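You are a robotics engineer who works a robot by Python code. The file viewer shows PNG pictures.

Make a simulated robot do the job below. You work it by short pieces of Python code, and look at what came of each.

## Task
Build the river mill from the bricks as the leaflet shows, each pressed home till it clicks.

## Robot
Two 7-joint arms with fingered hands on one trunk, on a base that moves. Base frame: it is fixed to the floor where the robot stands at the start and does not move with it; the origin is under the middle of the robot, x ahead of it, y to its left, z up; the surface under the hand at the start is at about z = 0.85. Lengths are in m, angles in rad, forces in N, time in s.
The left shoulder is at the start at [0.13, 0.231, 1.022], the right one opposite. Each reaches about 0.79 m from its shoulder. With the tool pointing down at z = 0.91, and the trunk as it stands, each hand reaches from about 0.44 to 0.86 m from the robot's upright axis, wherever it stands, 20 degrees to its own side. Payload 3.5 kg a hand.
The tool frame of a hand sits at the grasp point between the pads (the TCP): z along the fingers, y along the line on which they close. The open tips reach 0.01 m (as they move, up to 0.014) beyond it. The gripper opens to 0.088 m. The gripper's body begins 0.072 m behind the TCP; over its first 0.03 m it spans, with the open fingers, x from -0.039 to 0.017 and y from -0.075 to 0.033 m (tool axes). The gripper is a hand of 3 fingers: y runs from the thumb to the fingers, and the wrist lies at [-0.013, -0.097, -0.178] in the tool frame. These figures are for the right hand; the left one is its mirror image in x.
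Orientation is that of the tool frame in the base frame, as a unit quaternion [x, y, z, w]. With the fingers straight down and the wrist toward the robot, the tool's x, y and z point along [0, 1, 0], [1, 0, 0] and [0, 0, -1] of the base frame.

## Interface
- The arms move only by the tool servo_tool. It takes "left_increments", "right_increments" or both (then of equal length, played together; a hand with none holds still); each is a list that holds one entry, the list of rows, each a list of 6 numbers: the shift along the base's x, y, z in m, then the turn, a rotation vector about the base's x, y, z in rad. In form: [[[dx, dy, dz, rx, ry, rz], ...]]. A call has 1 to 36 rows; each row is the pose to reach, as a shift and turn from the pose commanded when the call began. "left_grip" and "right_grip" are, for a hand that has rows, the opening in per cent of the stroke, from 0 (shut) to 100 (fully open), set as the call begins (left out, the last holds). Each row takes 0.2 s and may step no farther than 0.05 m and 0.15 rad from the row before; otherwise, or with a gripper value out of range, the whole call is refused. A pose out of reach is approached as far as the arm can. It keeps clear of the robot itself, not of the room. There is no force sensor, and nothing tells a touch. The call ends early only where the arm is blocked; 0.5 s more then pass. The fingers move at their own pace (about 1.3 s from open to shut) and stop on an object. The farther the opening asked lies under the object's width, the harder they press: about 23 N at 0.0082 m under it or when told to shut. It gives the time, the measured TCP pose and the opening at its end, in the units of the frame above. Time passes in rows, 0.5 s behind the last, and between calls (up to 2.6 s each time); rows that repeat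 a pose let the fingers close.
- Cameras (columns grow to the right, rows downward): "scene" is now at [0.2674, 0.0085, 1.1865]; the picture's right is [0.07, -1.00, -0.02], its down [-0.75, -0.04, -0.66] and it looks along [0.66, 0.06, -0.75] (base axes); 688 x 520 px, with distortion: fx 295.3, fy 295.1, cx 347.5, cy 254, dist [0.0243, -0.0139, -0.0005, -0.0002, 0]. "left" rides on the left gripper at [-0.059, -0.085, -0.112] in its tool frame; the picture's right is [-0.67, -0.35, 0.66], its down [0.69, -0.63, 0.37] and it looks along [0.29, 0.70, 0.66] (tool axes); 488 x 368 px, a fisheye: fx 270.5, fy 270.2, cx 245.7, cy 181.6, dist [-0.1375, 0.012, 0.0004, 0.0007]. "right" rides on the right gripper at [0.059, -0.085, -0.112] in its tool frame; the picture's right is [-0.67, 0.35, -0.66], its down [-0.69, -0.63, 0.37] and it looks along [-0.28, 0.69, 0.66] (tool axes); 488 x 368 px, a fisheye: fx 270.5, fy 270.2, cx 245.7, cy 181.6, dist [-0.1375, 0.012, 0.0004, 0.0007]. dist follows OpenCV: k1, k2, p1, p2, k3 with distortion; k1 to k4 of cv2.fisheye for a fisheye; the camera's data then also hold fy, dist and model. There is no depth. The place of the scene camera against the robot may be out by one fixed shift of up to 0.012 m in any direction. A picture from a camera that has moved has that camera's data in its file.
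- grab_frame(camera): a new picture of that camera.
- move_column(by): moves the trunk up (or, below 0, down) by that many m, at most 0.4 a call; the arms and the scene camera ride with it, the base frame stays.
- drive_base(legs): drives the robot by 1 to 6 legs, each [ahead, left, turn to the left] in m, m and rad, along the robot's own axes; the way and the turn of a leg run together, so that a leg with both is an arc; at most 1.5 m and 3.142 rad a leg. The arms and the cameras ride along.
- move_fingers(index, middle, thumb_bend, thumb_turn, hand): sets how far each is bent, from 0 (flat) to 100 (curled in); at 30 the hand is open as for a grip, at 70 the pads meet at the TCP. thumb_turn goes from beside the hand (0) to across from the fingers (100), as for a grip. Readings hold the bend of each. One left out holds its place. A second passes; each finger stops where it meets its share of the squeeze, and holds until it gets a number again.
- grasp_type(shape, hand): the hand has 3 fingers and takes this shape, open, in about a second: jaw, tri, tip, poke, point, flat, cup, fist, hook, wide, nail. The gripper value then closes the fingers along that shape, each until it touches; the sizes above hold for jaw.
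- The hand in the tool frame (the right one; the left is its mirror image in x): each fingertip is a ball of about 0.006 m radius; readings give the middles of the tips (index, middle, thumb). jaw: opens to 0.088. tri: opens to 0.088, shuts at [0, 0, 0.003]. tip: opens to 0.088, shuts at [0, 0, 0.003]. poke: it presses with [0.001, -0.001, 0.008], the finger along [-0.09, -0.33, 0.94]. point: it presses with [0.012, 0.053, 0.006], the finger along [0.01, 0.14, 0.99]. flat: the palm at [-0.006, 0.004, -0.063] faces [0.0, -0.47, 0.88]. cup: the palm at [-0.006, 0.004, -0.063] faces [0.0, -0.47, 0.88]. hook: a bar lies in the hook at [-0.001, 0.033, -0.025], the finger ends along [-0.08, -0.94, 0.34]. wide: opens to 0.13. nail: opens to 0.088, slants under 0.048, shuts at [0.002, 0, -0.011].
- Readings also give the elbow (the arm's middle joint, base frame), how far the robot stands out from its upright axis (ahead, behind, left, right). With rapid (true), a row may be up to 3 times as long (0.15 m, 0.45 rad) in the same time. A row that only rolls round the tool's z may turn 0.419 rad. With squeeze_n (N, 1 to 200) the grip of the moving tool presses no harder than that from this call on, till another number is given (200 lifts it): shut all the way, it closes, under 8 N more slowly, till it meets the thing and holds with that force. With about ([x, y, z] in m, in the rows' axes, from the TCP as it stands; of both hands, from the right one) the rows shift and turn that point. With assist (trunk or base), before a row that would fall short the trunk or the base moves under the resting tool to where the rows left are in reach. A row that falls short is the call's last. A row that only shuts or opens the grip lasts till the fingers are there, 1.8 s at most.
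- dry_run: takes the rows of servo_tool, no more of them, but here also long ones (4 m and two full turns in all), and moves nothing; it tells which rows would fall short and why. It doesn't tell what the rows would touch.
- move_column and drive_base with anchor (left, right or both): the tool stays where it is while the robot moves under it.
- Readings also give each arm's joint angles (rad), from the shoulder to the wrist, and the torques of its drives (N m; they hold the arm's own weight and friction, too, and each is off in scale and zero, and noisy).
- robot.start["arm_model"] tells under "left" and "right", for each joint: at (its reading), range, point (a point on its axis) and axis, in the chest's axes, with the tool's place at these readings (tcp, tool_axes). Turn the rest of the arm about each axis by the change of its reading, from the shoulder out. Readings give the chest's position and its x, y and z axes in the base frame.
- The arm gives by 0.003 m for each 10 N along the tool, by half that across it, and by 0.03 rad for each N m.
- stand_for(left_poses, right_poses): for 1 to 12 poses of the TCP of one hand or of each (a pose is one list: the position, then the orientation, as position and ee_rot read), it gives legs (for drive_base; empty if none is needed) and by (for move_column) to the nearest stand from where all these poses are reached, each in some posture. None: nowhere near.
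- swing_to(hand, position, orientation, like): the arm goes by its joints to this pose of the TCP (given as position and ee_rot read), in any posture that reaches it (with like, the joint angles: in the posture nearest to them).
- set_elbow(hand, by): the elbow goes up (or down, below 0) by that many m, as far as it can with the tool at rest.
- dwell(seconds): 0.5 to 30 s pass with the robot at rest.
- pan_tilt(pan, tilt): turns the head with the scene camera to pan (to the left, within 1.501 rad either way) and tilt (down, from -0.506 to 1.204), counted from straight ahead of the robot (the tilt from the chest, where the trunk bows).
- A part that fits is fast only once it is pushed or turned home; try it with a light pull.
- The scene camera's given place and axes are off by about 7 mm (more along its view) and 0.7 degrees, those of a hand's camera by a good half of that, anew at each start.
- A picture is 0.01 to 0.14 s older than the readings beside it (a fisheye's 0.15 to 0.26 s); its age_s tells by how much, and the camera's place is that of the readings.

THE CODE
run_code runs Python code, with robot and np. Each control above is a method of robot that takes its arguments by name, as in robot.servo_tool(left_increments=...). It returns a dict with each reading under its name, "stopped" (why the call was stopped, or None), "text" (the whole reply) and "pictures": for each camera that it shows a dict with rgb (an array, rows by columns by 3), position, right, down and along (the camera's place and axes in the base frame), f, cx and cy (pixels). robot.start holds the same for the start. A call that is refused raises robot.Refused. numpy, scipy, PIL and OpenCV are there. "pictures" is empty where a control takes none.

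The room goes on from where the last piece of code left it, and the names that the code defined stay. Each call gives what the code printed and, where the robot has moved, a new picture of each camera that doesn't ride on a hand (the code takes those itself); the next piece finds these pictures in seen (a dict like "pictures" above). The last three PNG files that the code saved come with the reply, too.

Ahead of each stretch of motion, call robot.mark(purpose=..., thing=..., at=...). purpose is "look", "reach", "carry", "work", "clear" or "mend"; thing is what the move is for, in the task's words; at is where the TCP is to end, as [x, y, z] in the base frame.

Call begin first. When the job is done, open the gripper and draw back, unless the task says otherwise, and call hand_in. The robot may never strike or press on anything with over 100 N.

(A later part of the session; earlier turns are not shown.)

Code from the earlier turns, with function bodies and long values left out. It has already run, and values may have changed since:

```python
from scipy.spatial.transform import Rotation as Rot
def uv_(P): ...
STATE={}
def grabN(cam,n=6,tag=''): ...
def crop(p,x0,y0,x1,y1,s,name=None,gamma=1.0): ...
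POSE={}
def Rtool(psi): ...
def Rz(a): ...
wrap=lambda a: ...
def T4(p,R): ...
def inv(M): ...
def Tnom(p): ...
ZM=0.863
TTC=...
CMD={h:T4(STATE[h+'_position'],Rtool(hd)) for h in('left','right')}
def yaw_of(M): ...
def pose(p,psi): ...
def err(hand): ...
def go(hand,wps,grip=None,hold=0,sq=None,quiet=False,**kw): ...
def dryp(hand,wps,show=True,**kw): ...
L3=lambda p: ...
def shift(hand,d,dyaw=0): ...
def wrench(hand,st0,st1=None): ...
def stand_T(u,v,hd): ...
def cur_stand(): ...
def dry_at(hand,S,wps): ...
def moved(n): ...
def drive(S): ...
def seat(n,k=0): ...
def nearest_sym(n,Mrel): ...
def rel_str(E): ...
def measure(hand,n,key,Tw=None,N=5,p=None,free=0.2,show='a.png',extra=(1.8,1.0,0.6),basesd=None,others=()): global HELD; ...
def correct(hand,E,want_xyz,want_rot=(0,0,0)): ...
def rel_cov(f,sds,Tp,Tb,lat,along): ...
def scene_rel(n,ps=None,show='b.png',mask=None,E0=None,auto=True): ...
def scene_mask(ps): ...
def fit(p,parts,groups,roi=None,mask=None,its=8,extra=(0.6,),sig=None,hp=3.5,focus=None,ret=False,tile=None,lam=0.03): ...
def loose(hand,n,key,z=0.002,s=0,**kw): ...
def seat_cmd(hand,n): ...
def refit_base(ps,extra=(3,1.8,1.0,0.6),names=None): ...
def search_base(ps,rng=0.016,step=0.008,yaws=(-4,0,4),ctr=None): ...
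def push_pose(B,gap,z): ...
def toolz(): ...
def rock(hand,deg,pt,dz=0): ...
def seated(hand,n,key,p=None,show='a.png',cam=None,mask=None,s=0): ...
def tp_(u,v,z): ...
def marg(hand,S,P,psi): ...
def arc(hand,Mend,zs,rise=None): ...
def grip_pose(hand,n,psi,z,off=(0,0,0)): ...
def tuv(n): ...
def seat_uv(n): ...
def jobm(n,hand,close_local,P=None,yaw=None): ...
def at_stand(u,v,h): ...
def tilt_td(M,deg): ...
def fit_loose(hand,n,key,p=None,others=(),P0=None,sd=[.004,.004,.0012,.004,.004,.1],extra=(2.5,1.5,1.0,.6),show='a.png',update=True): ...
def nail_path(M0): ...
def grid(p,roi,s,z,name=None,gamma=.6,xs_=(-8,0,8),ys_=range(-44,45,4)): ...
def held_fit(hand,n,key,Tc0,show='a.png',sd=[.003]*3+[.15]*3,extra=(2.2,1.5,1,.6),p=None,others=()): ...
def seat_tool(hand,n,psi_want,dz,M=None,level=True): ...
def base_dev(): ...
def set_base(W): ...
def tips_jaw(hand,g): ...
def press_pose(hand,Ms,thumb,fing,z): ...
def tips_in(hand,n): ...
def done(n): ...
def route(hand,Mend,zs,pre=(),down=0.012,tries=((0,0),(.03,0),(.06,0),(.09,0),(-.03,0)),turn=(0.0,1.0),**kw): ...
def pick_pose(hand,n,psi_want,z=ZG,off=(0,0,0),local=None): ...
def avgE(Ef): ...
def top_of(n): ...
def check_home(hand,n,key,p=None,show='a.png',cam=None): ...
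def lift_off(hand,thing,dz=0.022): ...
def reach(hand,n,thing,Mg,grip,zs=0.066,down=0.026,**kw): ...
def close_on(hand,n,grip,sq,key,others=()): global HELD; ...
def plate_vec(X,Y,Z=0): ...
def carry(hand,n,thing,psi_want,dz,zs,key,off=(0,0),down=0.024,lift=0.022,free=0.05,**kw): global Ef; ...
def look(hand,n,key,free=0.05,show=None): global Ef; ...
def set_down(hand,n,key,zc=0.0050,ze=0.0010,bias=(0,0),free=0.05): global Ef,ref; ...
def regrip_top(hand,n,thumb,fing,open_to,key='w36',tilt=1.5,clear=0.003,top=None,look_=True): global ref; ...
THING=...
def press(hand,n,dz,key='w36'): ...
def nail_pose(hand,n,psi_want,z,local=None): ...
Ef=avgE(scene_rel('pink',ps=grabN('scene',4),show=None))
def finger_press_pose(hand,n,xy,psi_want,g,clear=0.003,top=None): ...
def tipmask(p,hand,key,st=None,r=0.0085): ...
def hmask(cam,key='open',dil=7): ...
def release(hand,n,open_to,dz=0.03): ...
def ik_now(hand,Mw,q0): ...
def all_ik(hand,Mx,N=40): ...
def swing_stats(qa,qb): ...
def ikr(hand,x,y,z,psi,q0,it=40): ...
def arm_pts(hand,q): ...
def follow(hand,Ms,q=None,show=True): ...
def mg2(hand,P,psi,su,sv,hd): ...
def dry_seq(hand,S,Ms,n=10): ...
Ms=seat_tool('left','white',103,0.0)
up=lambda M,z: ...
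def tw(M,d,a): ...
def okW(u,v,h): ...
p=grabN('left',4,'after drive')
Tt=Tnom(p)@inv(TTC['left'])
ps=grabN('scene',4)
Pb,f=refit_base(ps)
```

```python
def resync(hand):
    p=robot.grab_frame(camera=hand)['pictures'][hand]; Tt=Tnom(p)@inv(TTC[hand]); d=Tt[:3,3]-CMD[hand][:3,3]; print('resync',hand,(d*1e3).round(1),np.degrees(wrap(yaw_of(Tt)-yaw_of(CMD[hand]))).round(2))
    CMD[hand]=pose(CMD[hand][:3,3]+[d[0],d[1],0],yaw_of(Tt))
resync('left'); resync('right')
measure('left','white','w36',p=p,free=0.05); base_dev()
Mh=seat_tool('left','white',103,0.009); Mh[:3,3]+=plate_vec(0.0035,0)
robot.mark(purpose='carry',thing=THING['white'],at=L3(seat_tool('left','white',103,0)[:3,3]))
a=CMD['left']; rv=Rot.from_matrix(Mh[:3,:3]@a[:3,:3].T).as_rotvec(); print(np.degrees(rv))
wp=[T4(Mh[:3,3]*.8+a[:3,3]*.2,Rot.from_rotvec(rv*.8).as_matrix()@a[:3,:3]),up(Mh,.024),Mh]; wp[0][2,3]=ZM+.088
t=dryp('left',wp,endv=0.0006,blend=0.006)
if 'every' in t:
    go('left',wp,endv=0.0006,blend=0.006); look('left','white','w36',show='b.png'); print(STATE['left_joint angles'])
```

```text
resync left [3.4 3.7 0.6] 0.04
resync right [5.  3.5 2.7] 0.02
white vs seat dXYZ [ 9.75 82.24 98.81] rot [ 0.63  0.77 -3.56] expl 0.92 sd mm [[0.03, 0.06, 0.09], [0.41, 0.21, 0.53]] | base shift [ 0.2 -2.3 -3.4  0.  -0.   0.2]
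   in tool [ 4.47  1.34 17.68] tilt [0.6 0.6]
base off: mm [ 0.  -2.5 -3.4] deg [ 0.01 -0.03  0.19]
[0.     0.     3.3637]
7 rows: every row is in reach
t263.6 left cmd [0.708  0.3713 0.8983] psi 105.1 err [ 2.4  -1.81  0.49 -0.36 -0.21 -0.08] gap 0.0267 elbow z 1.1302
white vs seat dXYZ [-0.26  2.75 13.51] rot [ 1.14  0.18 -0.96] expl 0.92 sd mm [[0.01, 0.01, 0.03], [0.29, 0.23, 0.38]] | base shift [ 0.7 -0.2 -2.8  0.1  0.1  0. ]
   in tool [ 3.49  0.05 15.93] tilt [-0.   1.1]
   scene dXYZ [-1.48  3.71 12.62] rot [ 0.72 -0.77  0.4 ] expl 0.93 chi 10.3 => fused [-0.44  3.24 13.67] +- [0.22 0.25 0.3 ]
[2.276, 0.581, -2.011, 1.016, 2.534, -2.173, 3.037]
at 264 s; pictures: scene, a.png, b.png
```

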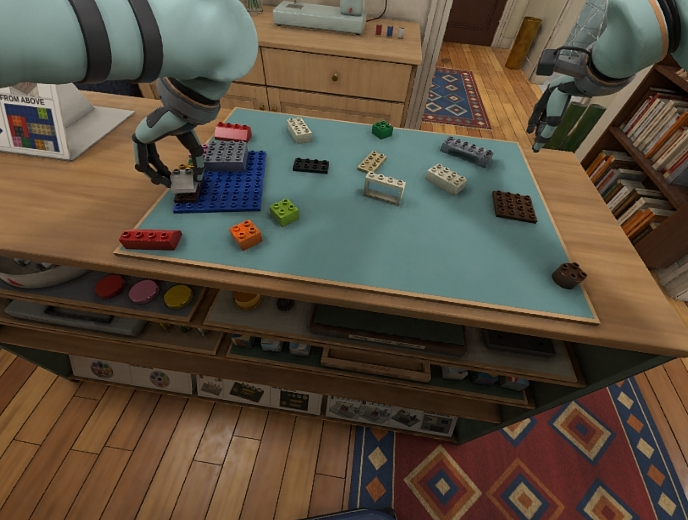

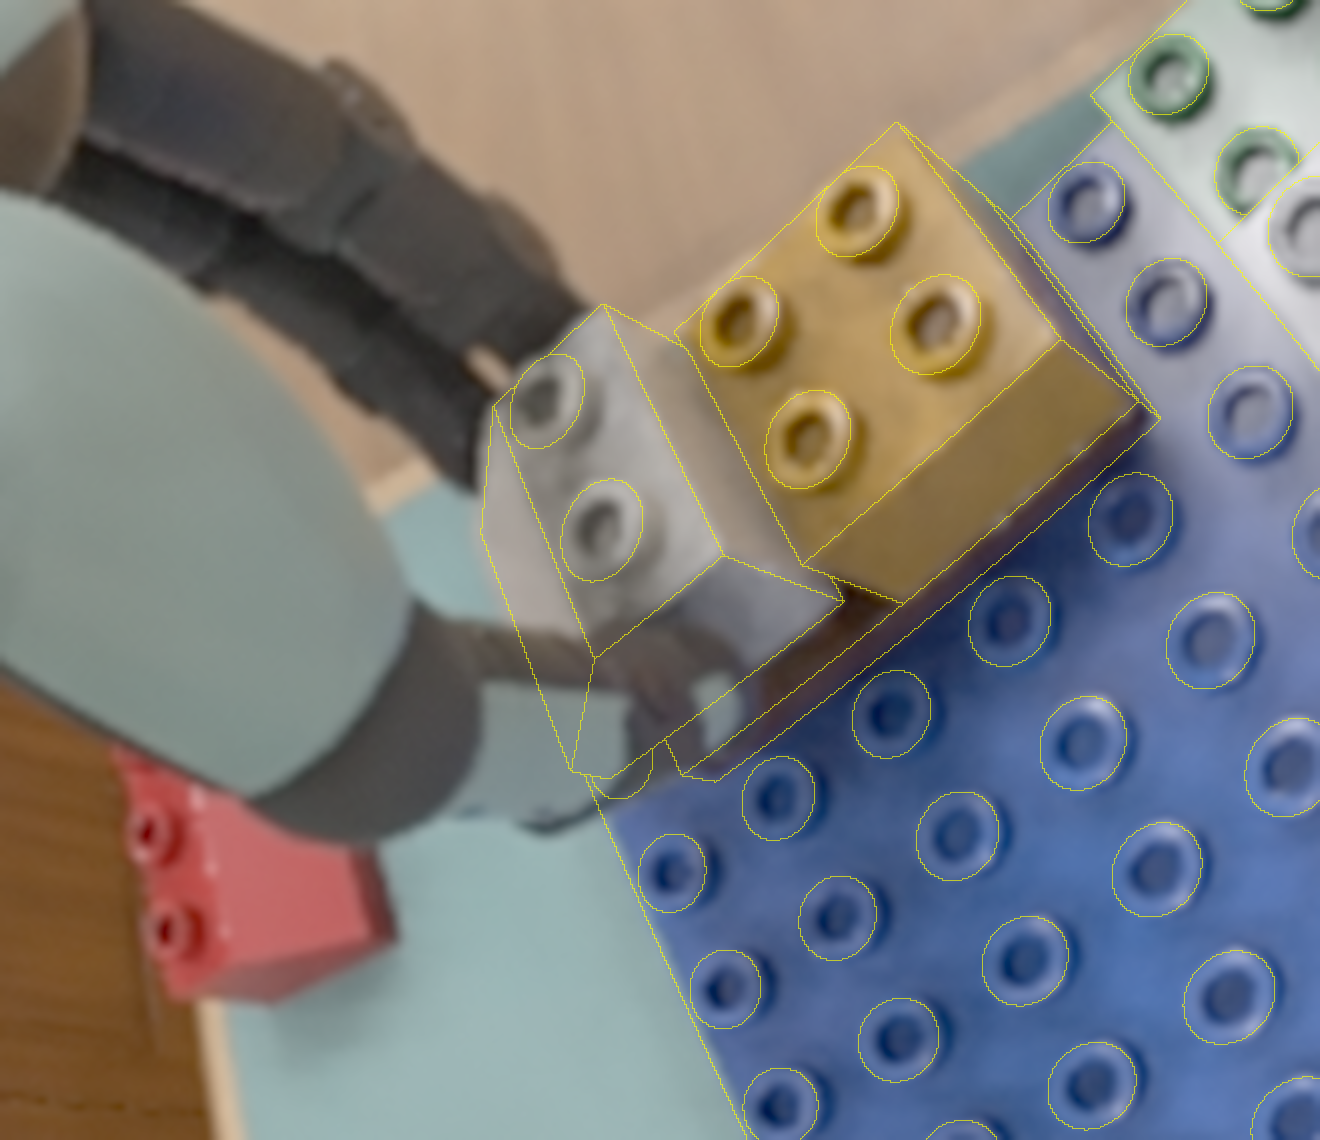

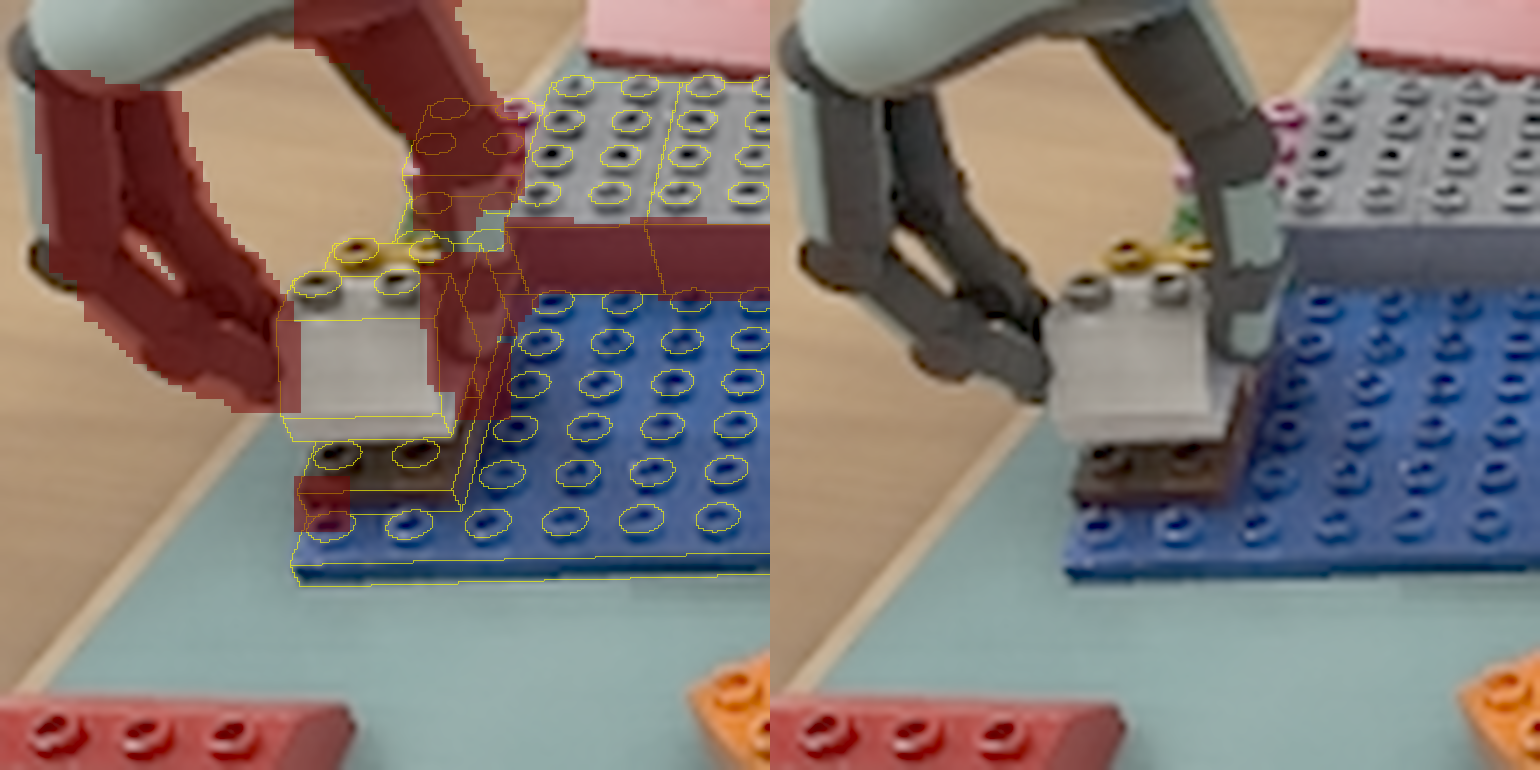

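```python
ref=dict(STATE); e0=err('left')
go('left',[correct('left',Ef,[0.0008,0.001,0.011]),correct('left',Ef,[0.0006,0,0.0060])],v=0.004,acc=0.004,endv=0.0008,blend=0.0005)
print('F',wrench('left',ref).round(1),STATE['left_joint angles']); look('left','white','w36',show='b.png'); base_dev()
```

```text
t264.6 left cmd [0.7074 0.3744 0.8907] psi 105.6 err [ 1.44 -3.53 -0.36 -0.32 -0.13 -0.17] gap 0.0267 elbow z 1.129
F [-3.5  0.3  1.7] [2.267, 0.578, -2.023, 1.028, 2.524, -2.164, 3.054]
white vs seat dXYZ [1.1  1.78 5.17] rot [-0.14  0.2   0.13] expl 0.92 sd mm [[0.01, 0.01, 0.03], [0.35, 0.29, 0.39]] | base shift [ 0.9 -1.6 -3.8  0.2  0.2 -0.1]
   in tool [ 3.69  0.35 16.24] tilt [0.  0.7]
   scene dXYZ [0.18 1.42 5.01] rot [-0.98 -0.4   0.94] expl 0.92 chi 0.6 => fused [0.93 1.93 5.49] +- [0.22 0.27 0.28]
base off: mm [ 0.9 -1.4 -3.5] deg [ 0.18  0.18 -0.12]
at 265 s; pictures: scene, a.png, b.png
```

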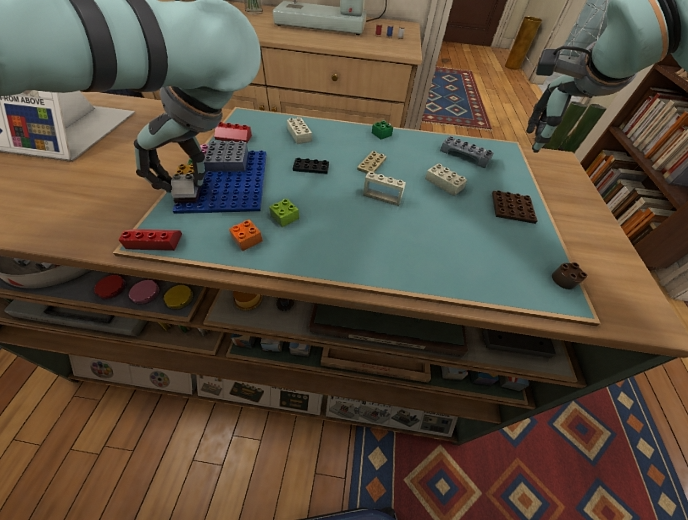

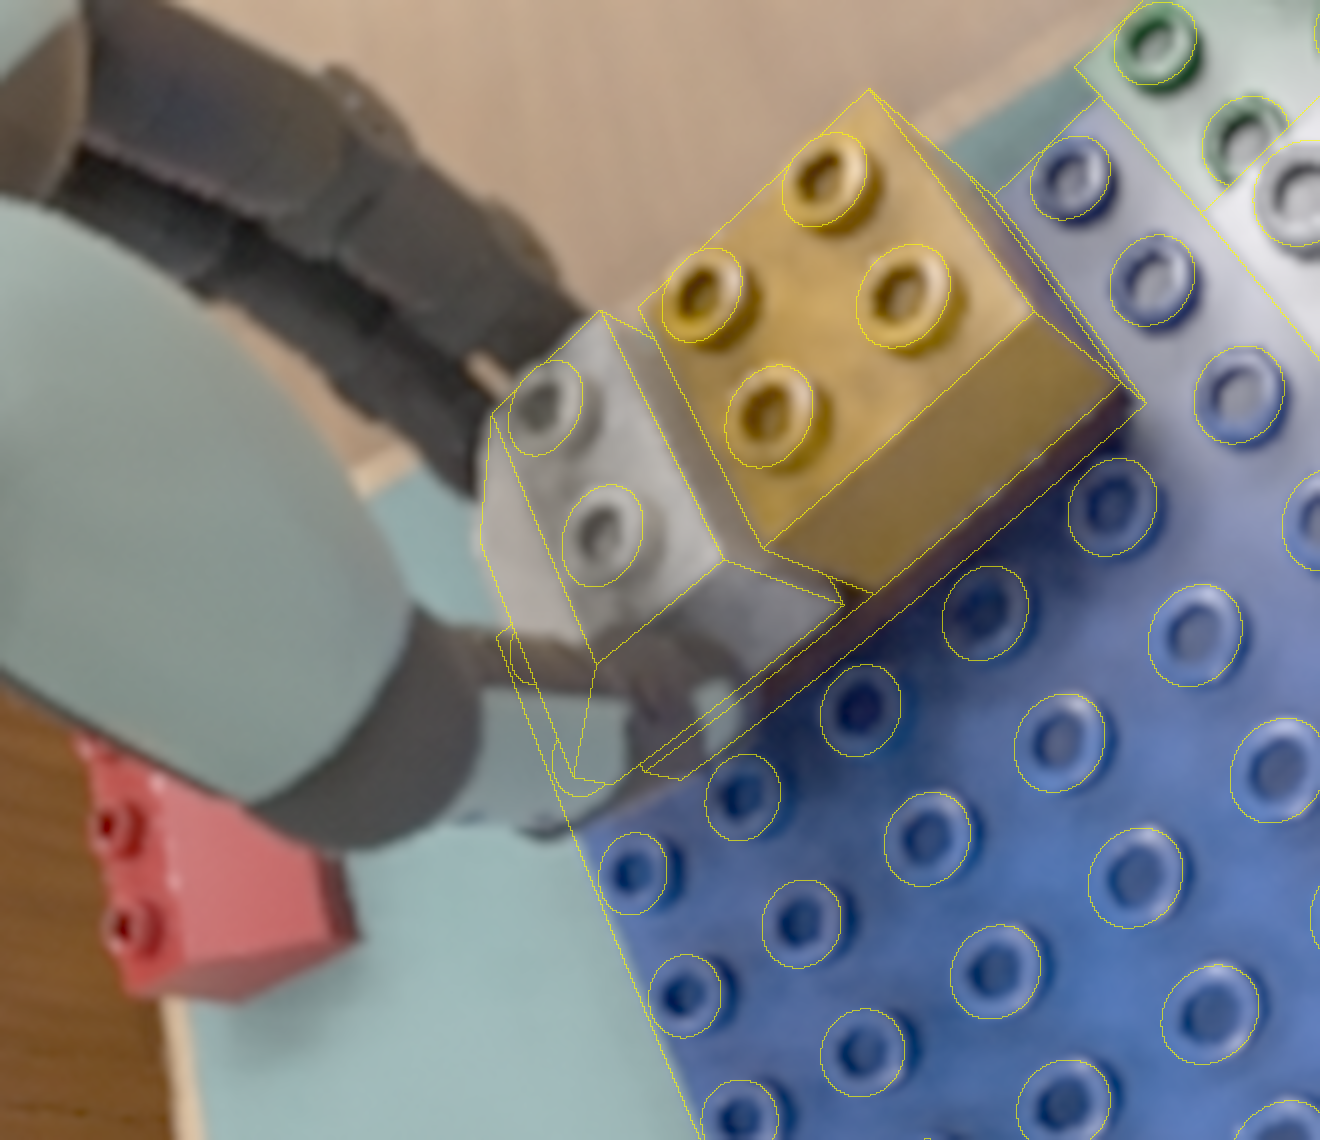

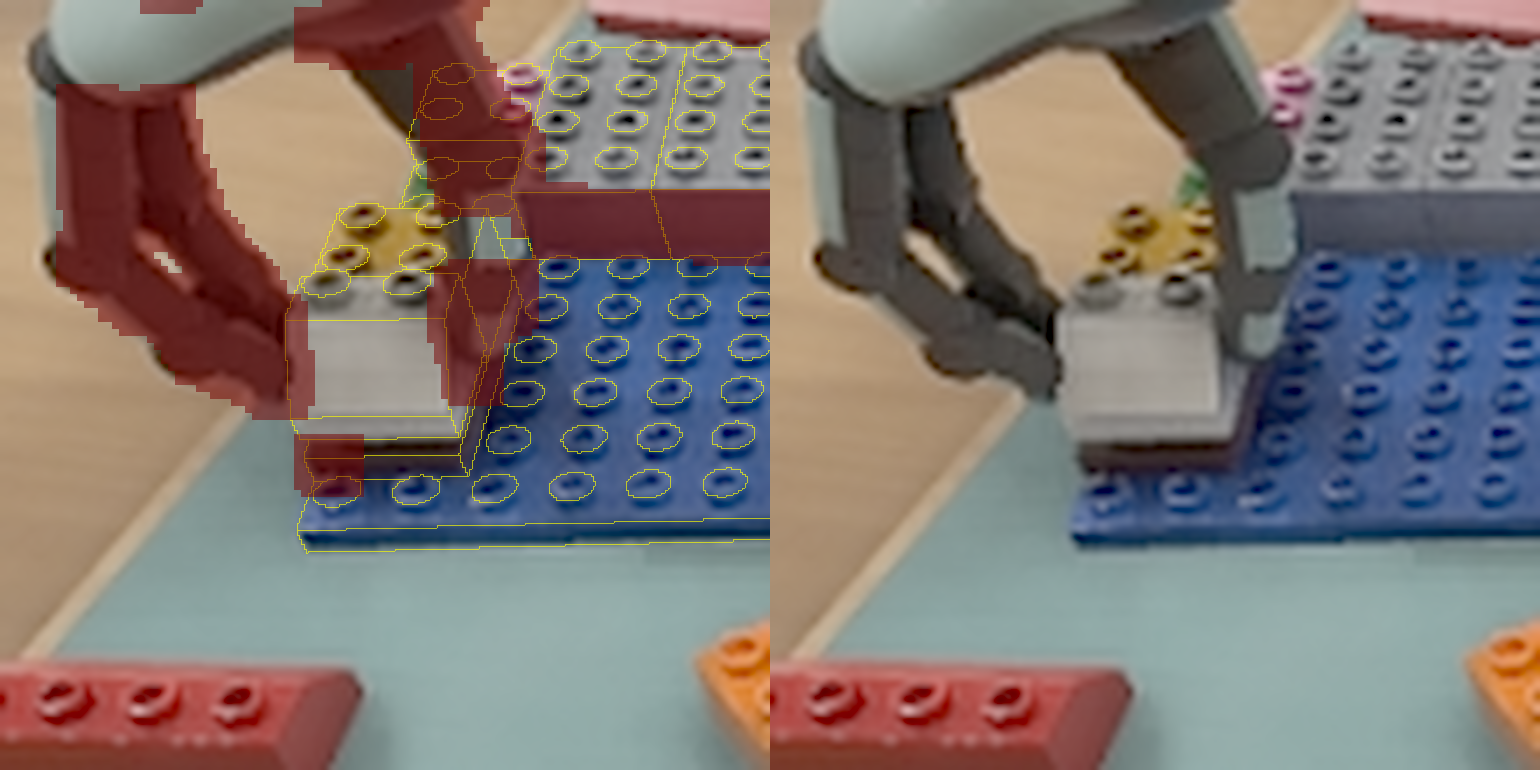

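```python
go('left',[correct('left',Ef,[0.0003,-0.0002,0.0050])],v=0.004,acc=0.004,endv=0.002,blend=0.0005)
print('F',wrench('left',ref).round(1),STATE['left_joint angles']); look('left','white','w36',show='b.png'); base_dev()
```

```text
t265.3 left cmd [0.7083 0.3765 0.8902] psi 105.2 err [ 1.1  -3.93  0.23 -0.06 -0.31 -0.14] gap 0.0267 elbow z 1.1285
F [ 0.5  0.1 -0.4] [2.265, 0.585, -2.018, 1.033, 2.513, -2.157, 3.047]
white vs seat dXYZ [0.85 0.5  3.74] rot [-0.07 -0.93  0.46] expl 0.92 sd mm [[0.01, 0.01, 0.03], [0.4, 0.33, 0.44]] | base shift [ 1.7 -1.5 -2.1  0.3  0.2 -0.4]
   in tool [ 4.35  0.71 16.5 ] tilt [-1.3  0.7]
   scene dXYZ [-1.01  0.03  4.19] rot [-0.16 -0.99  1.17] expl 0.92 chi 4.7 => fused [0.24 1.03 4.85] +- [0.22 0.27 0.28]
base off: mm [ 2.  -1.1 -1.6] deg [ 0.27  0.24 -0.4 ]
at 265 s; pictures: scene, a.png, b.png
```

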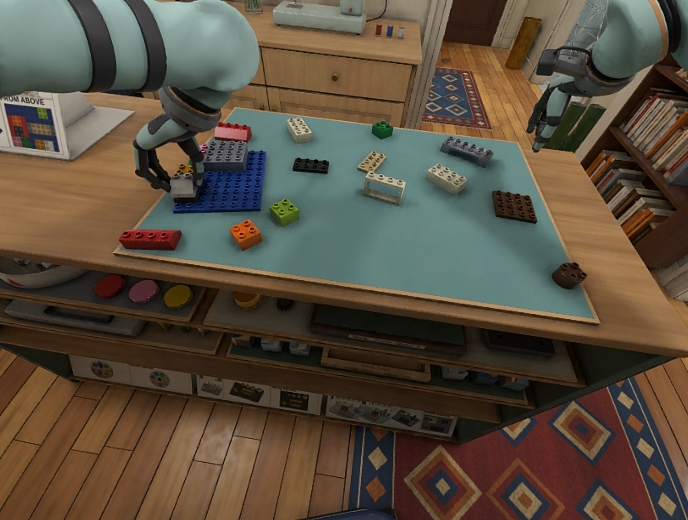

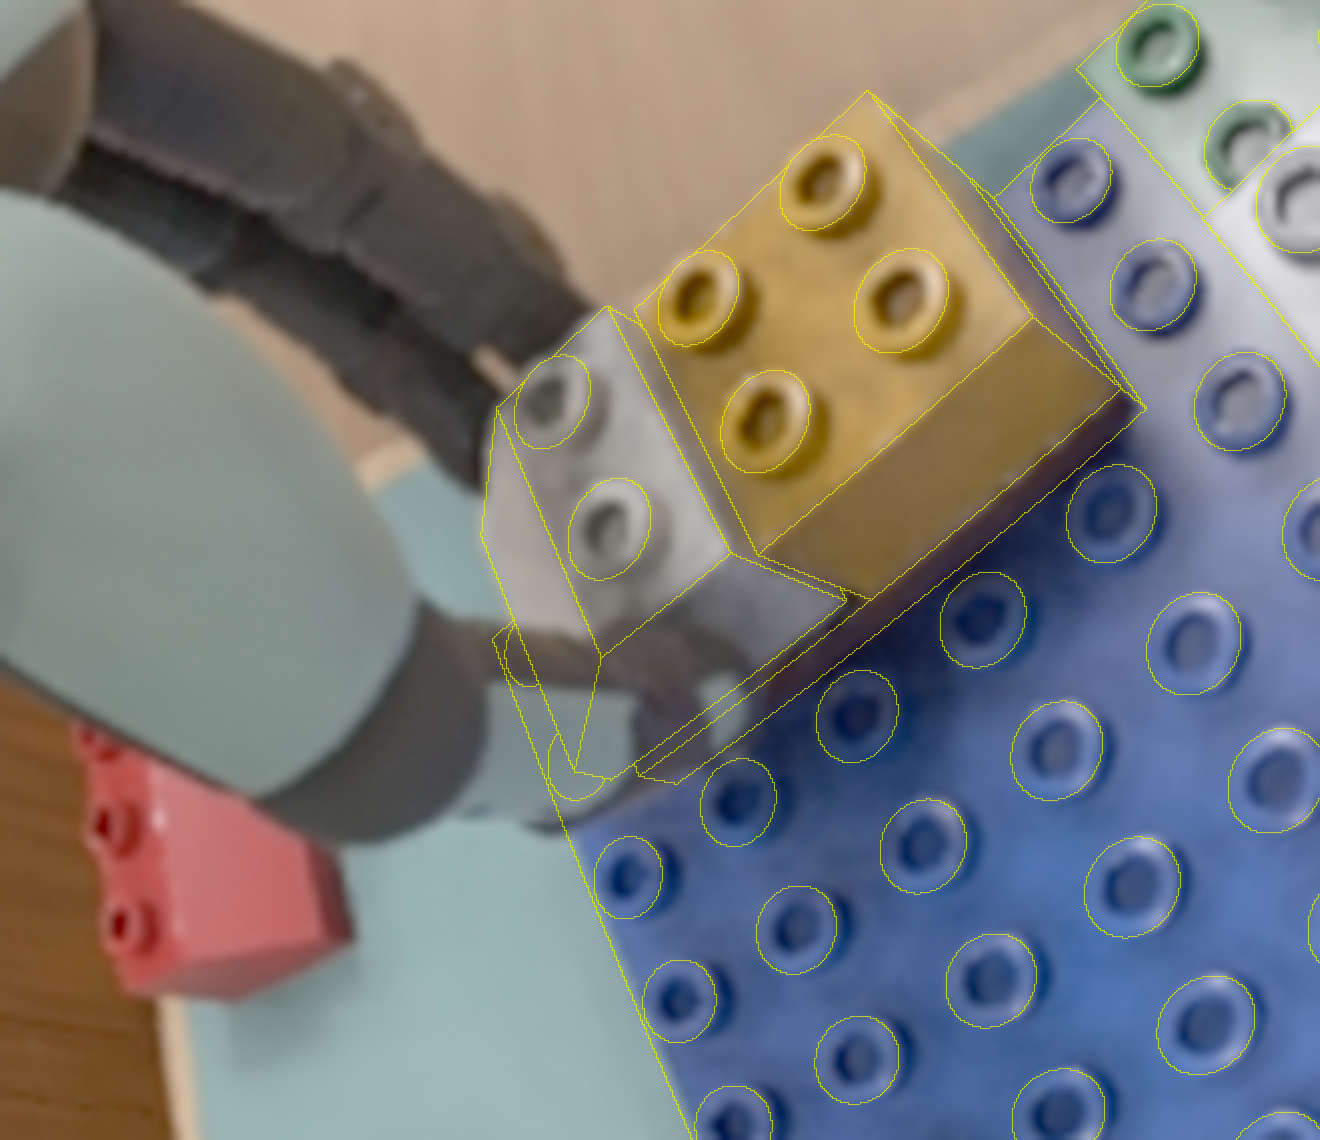

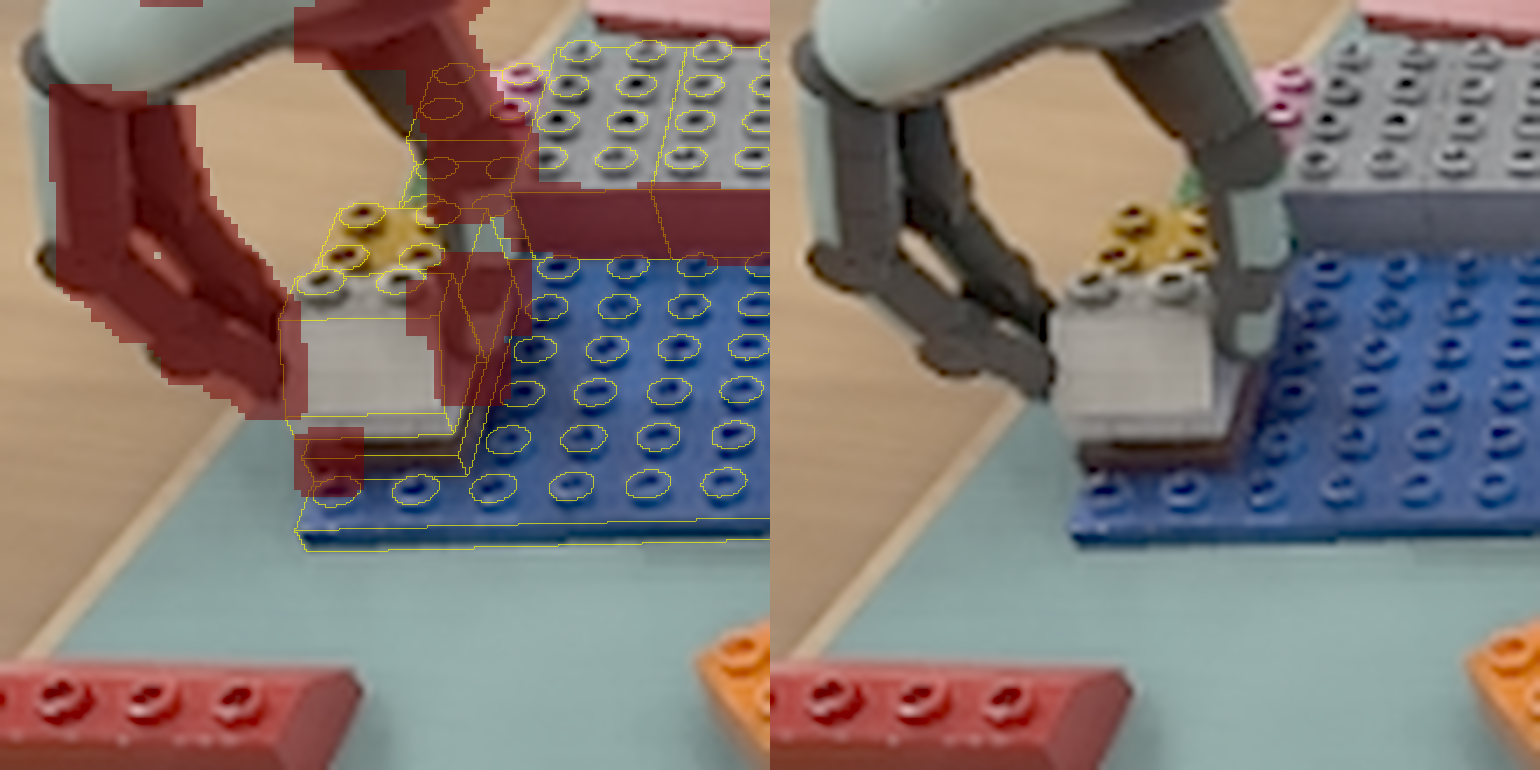

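```python
Ef[:3,3]=[0.0002,0.0005,0.0044]; Ef[:3,:3]=Rot.from_rotvec(np.radians([0,0,0.5])).as_matrix()
set_down('left','white','w36',zc=0.0042,ze=0.0008)
```

```text
t265.9 left cmd [0.7086 0.377  0.8866] psi 104.7 err [ 1.94 -3.66  1.93 -0.18 -0.3  -0.1 ] gap 0.0266 elbow z 1.1272
F [-0.7 -0.4  5. ]
white vs seat dXYZ [-0.76  0.05  3.37] rot [ 0.3   1.24 -0.77] expl 0.93 sd mm [[0.01, 0.01, 0.03], [0.36, 0.37, 0.48]] | base shift [ 0.  -0.  -0.1  0.   0.1  0. ]
   scene dXYZ [-1.27 -0.87  2.43] rot [ 0.01 -0.22  0.16] expl 0.92 chi 0.6 => fused [-0.53 -0.3   2.99] +- [0.23 0.27 0.29]
tips [[-8.8, -18.4, 14.2], [5.7, -19.3, 16.4], [-3.7, 20.8, 16.0]]
at 266 s; pictures: scene, a.png
```

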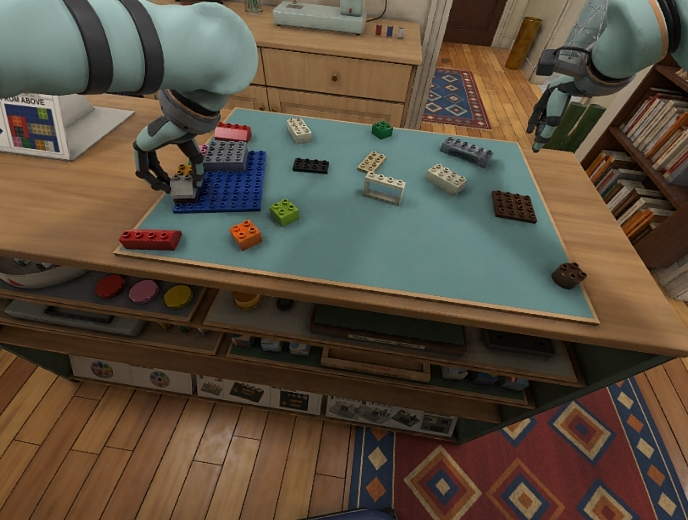

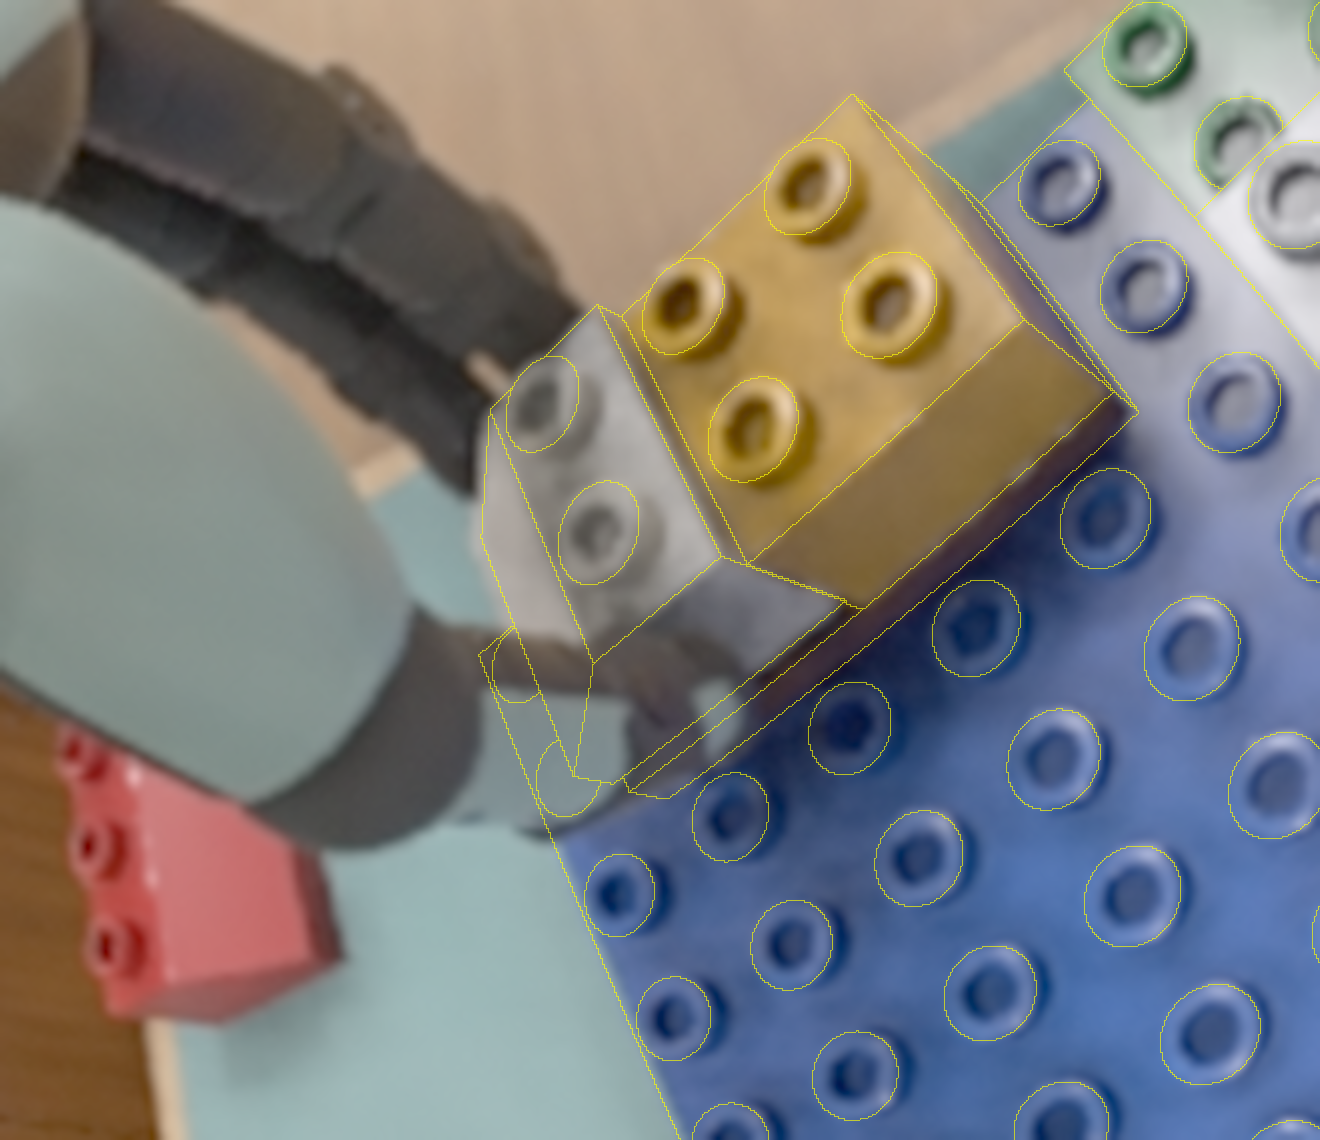

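```python
robot.mark(purpose='work',thing=THING['white'],at=L3(CMD['left'][:3,3]-[0,0,0.003]))
go('left',[shift('left',[0,0,-0.0065])],grip=15,sq=16,v=0.0025,endv=0.0006,acc=0.002); print('F',wrench('left',ref).round(1))
z=check_home('left','white','w36'); print(tips_in('left','white')); base_dev(); check_home('left','white','w36',cam='scene',show='b.png')
```

```text
t266.8 left cmd [0.7086 0.377  0.8801] psi 104.7 err [ 1.04 -4.26  5.13 -0.07 -0.42 -0.1 ] gap 0.0262 elbow z 1.1267
F [-0.8  0.8 10.3]
white [left] corner gaps mm [0.53 0.37 0.17 0.34] mean 0.35 expl 0.91 (other start: 0.95, 0.81)
[[-8.7, -17.3, 11.4], [5.0, -19.0, 11.6], [-3.9, 20.2, 12.6]]
base off: mm [ 1.  -0.8 -2.3] deg [ 0.09  0.19 -0.1 ]
white [scene] corner gaps mm [0.75 1.23 0.87 0.38] mean 0.81 expl 0.96 (other start: 0.72, 0.96)
at 267 s; pictures: scene, a.png, b.png
```

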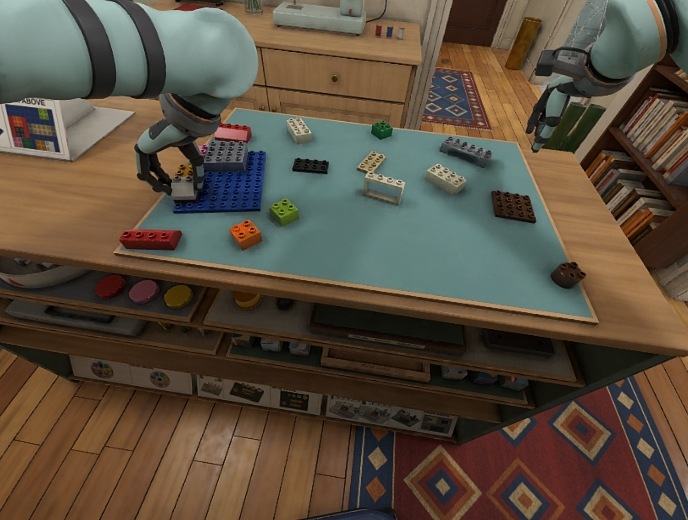

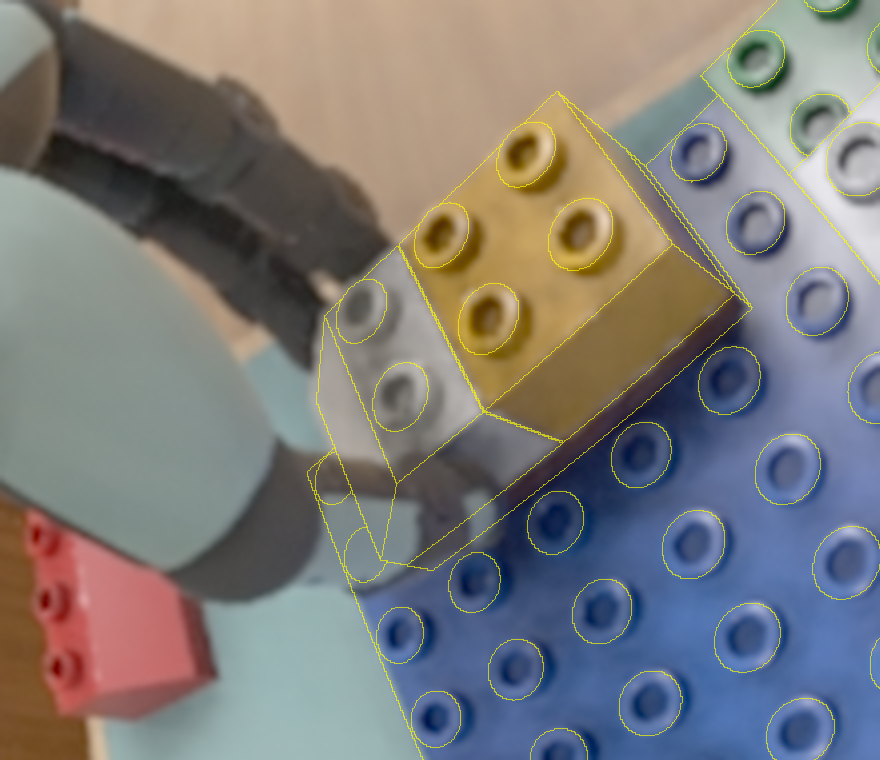

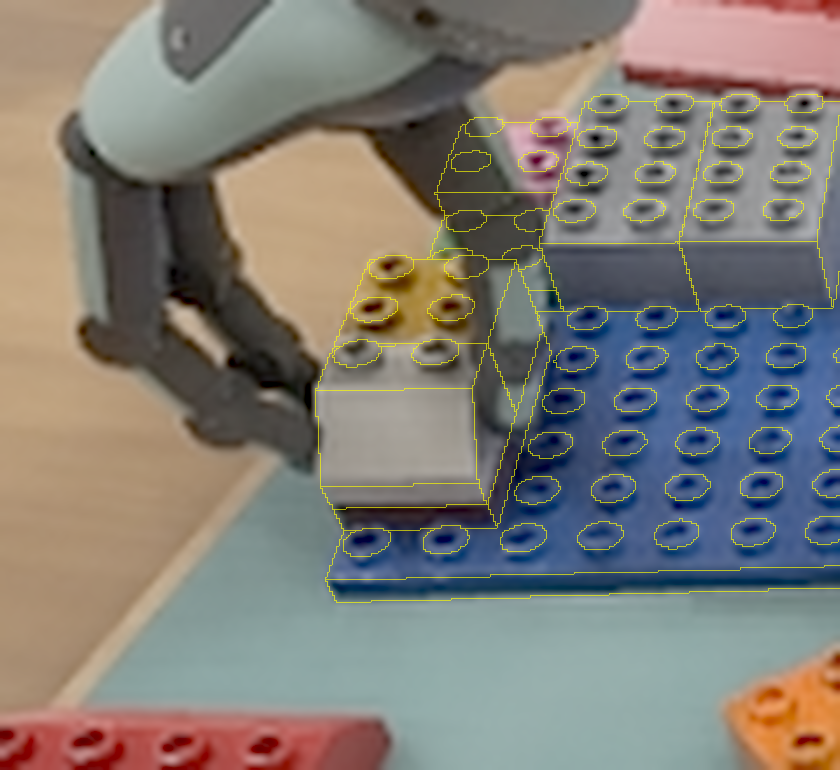

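```python
go('left',[shift('left',[0,0,-0.0024])],v=0.0025,endv=0.0012,acc=0.002); print('F',wrench('left',ref).round(1))
z=check_home('left','white','w36'); print(tips_in('left','white')); base_dev(); check_home('left','white','w36',cam='scene',show='b.png')
```

```text
t267.4 left cmd [0.7086 0.377  0.8777] psi 104.7 err [ 1.64 -3.16  5.93 -0.08 -0.54 -0.1 ] gap 0.0259 elbow z 1.1258
F [-0.2  1.  14.2]
white [left] corner gaps mm [-0.55 -0.36 -0.21 -0.4 ] mean -0.38 expl 0.91 (other start: 0.74, 0.81)
[[-8.5, -17.1, 10.3], [5.2, -18.8, 10.4], [-3.7, 20.4, 11.5]]
base off: mm [ 1.5 -0.1 -2.7] deg [0.2  0.17 0.02]
white [scene] corner gaps mm [ 0.61  0.01 -0.03  0.57] mean 0.29 expl 0.96 (other start: 0.15, 0.96)
at 267 s; pictures: scene, a.png, b.png
```

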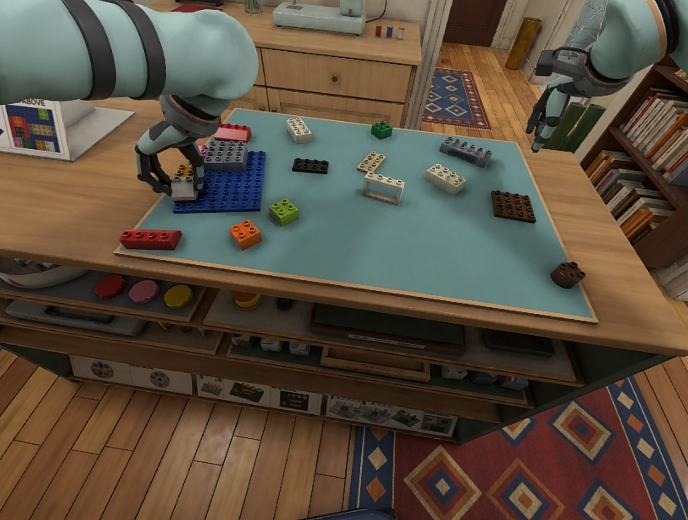

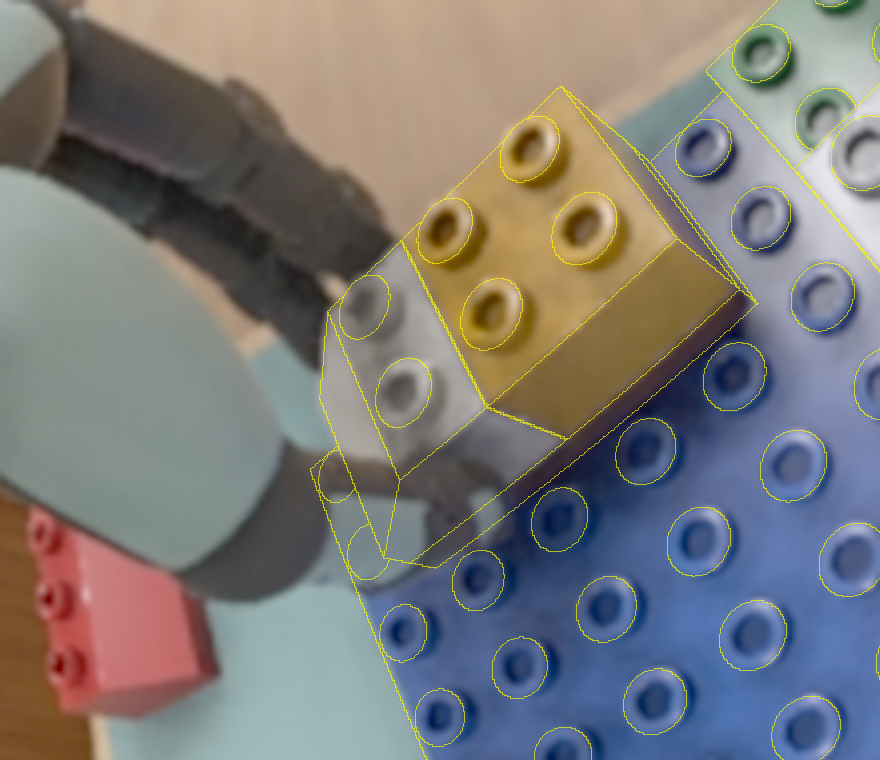

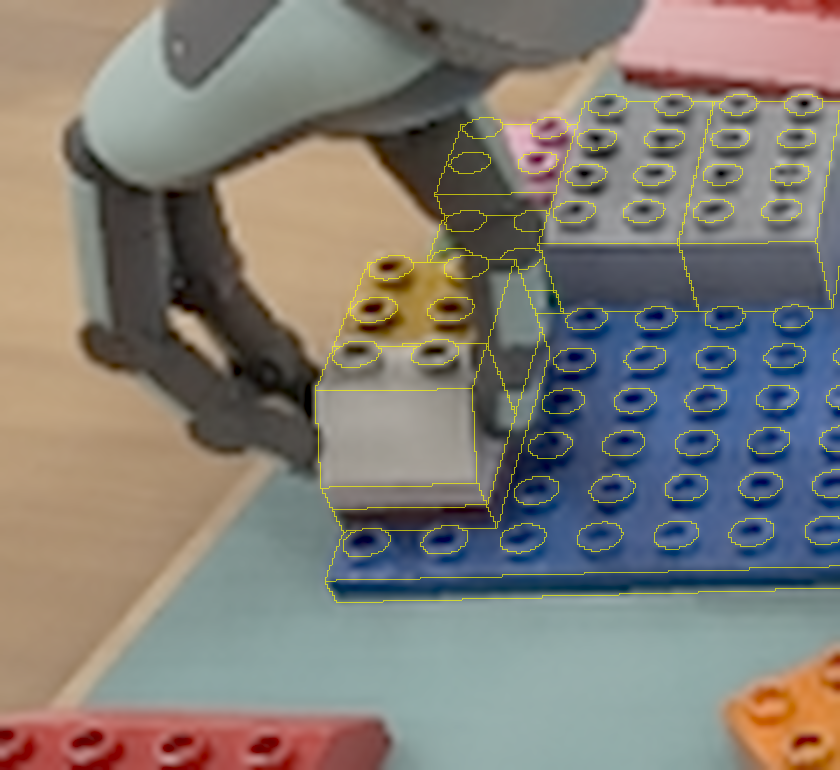

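```python
release('left','white',50,dz=0.032)
check_home('left','white','w36'); done('white')
Sx=cur_stand(); Mp=Sx@T4([0.44,0.33,1.0],Rtool(np.radians(40)))
robot.mark(purpose='clear',thing=THING['white'],at=L3(Mp[:3,3]))
mid=T4(CMD['left'][:3,3]*.8+Mp[:3,3]*.2,Rz(np.radians(-12))@CMD['left'][:3,:3]); mid[2,3]=0.96
t=dryp('left',[mid,Mp],endv=0.006)
if 'every' in t: go('left',[mid,Mp],endv=0.006); print(arm_pts('left',np.array(STATE['left_joint angles'])).round(2),STATE['left_joint angles'])
```

```text
white [left] corner gaps mm [0.35 0.27 0.05 0.12] mean 0.20 expl 0.95 (other start: 0.23, 0.95)
done: ['greenP', 'brownP', 'greyA', 'greyB', 'pink', 'yellow', 'white']
10 rows: every row is in reach
t271.4 left cmd [0.5021 0.5422 1.    ] psi 55.6 err [ 0.34 -2.63  1.9  -0.26 -0.25 -0.38] gap 0.0428 elbow z 1.1487
[[-0.02  0.47  1.  ]
 [-0.02  0.53  1.03]
 [-0.02  0.61  1.06]
 [-0.02  0.81  1.14]
 [ 0.06  0.76  1.16]
 [ 0.19  0.62  1.18]
 [ 0.21  0.64  1.13]
 [ 0.26  0.69  1.  ]] [2.676, 1.772, -1.805, 2.381, 2.293, -2.187, 2.475]
at 271 s; pictures: scene, a.png
```

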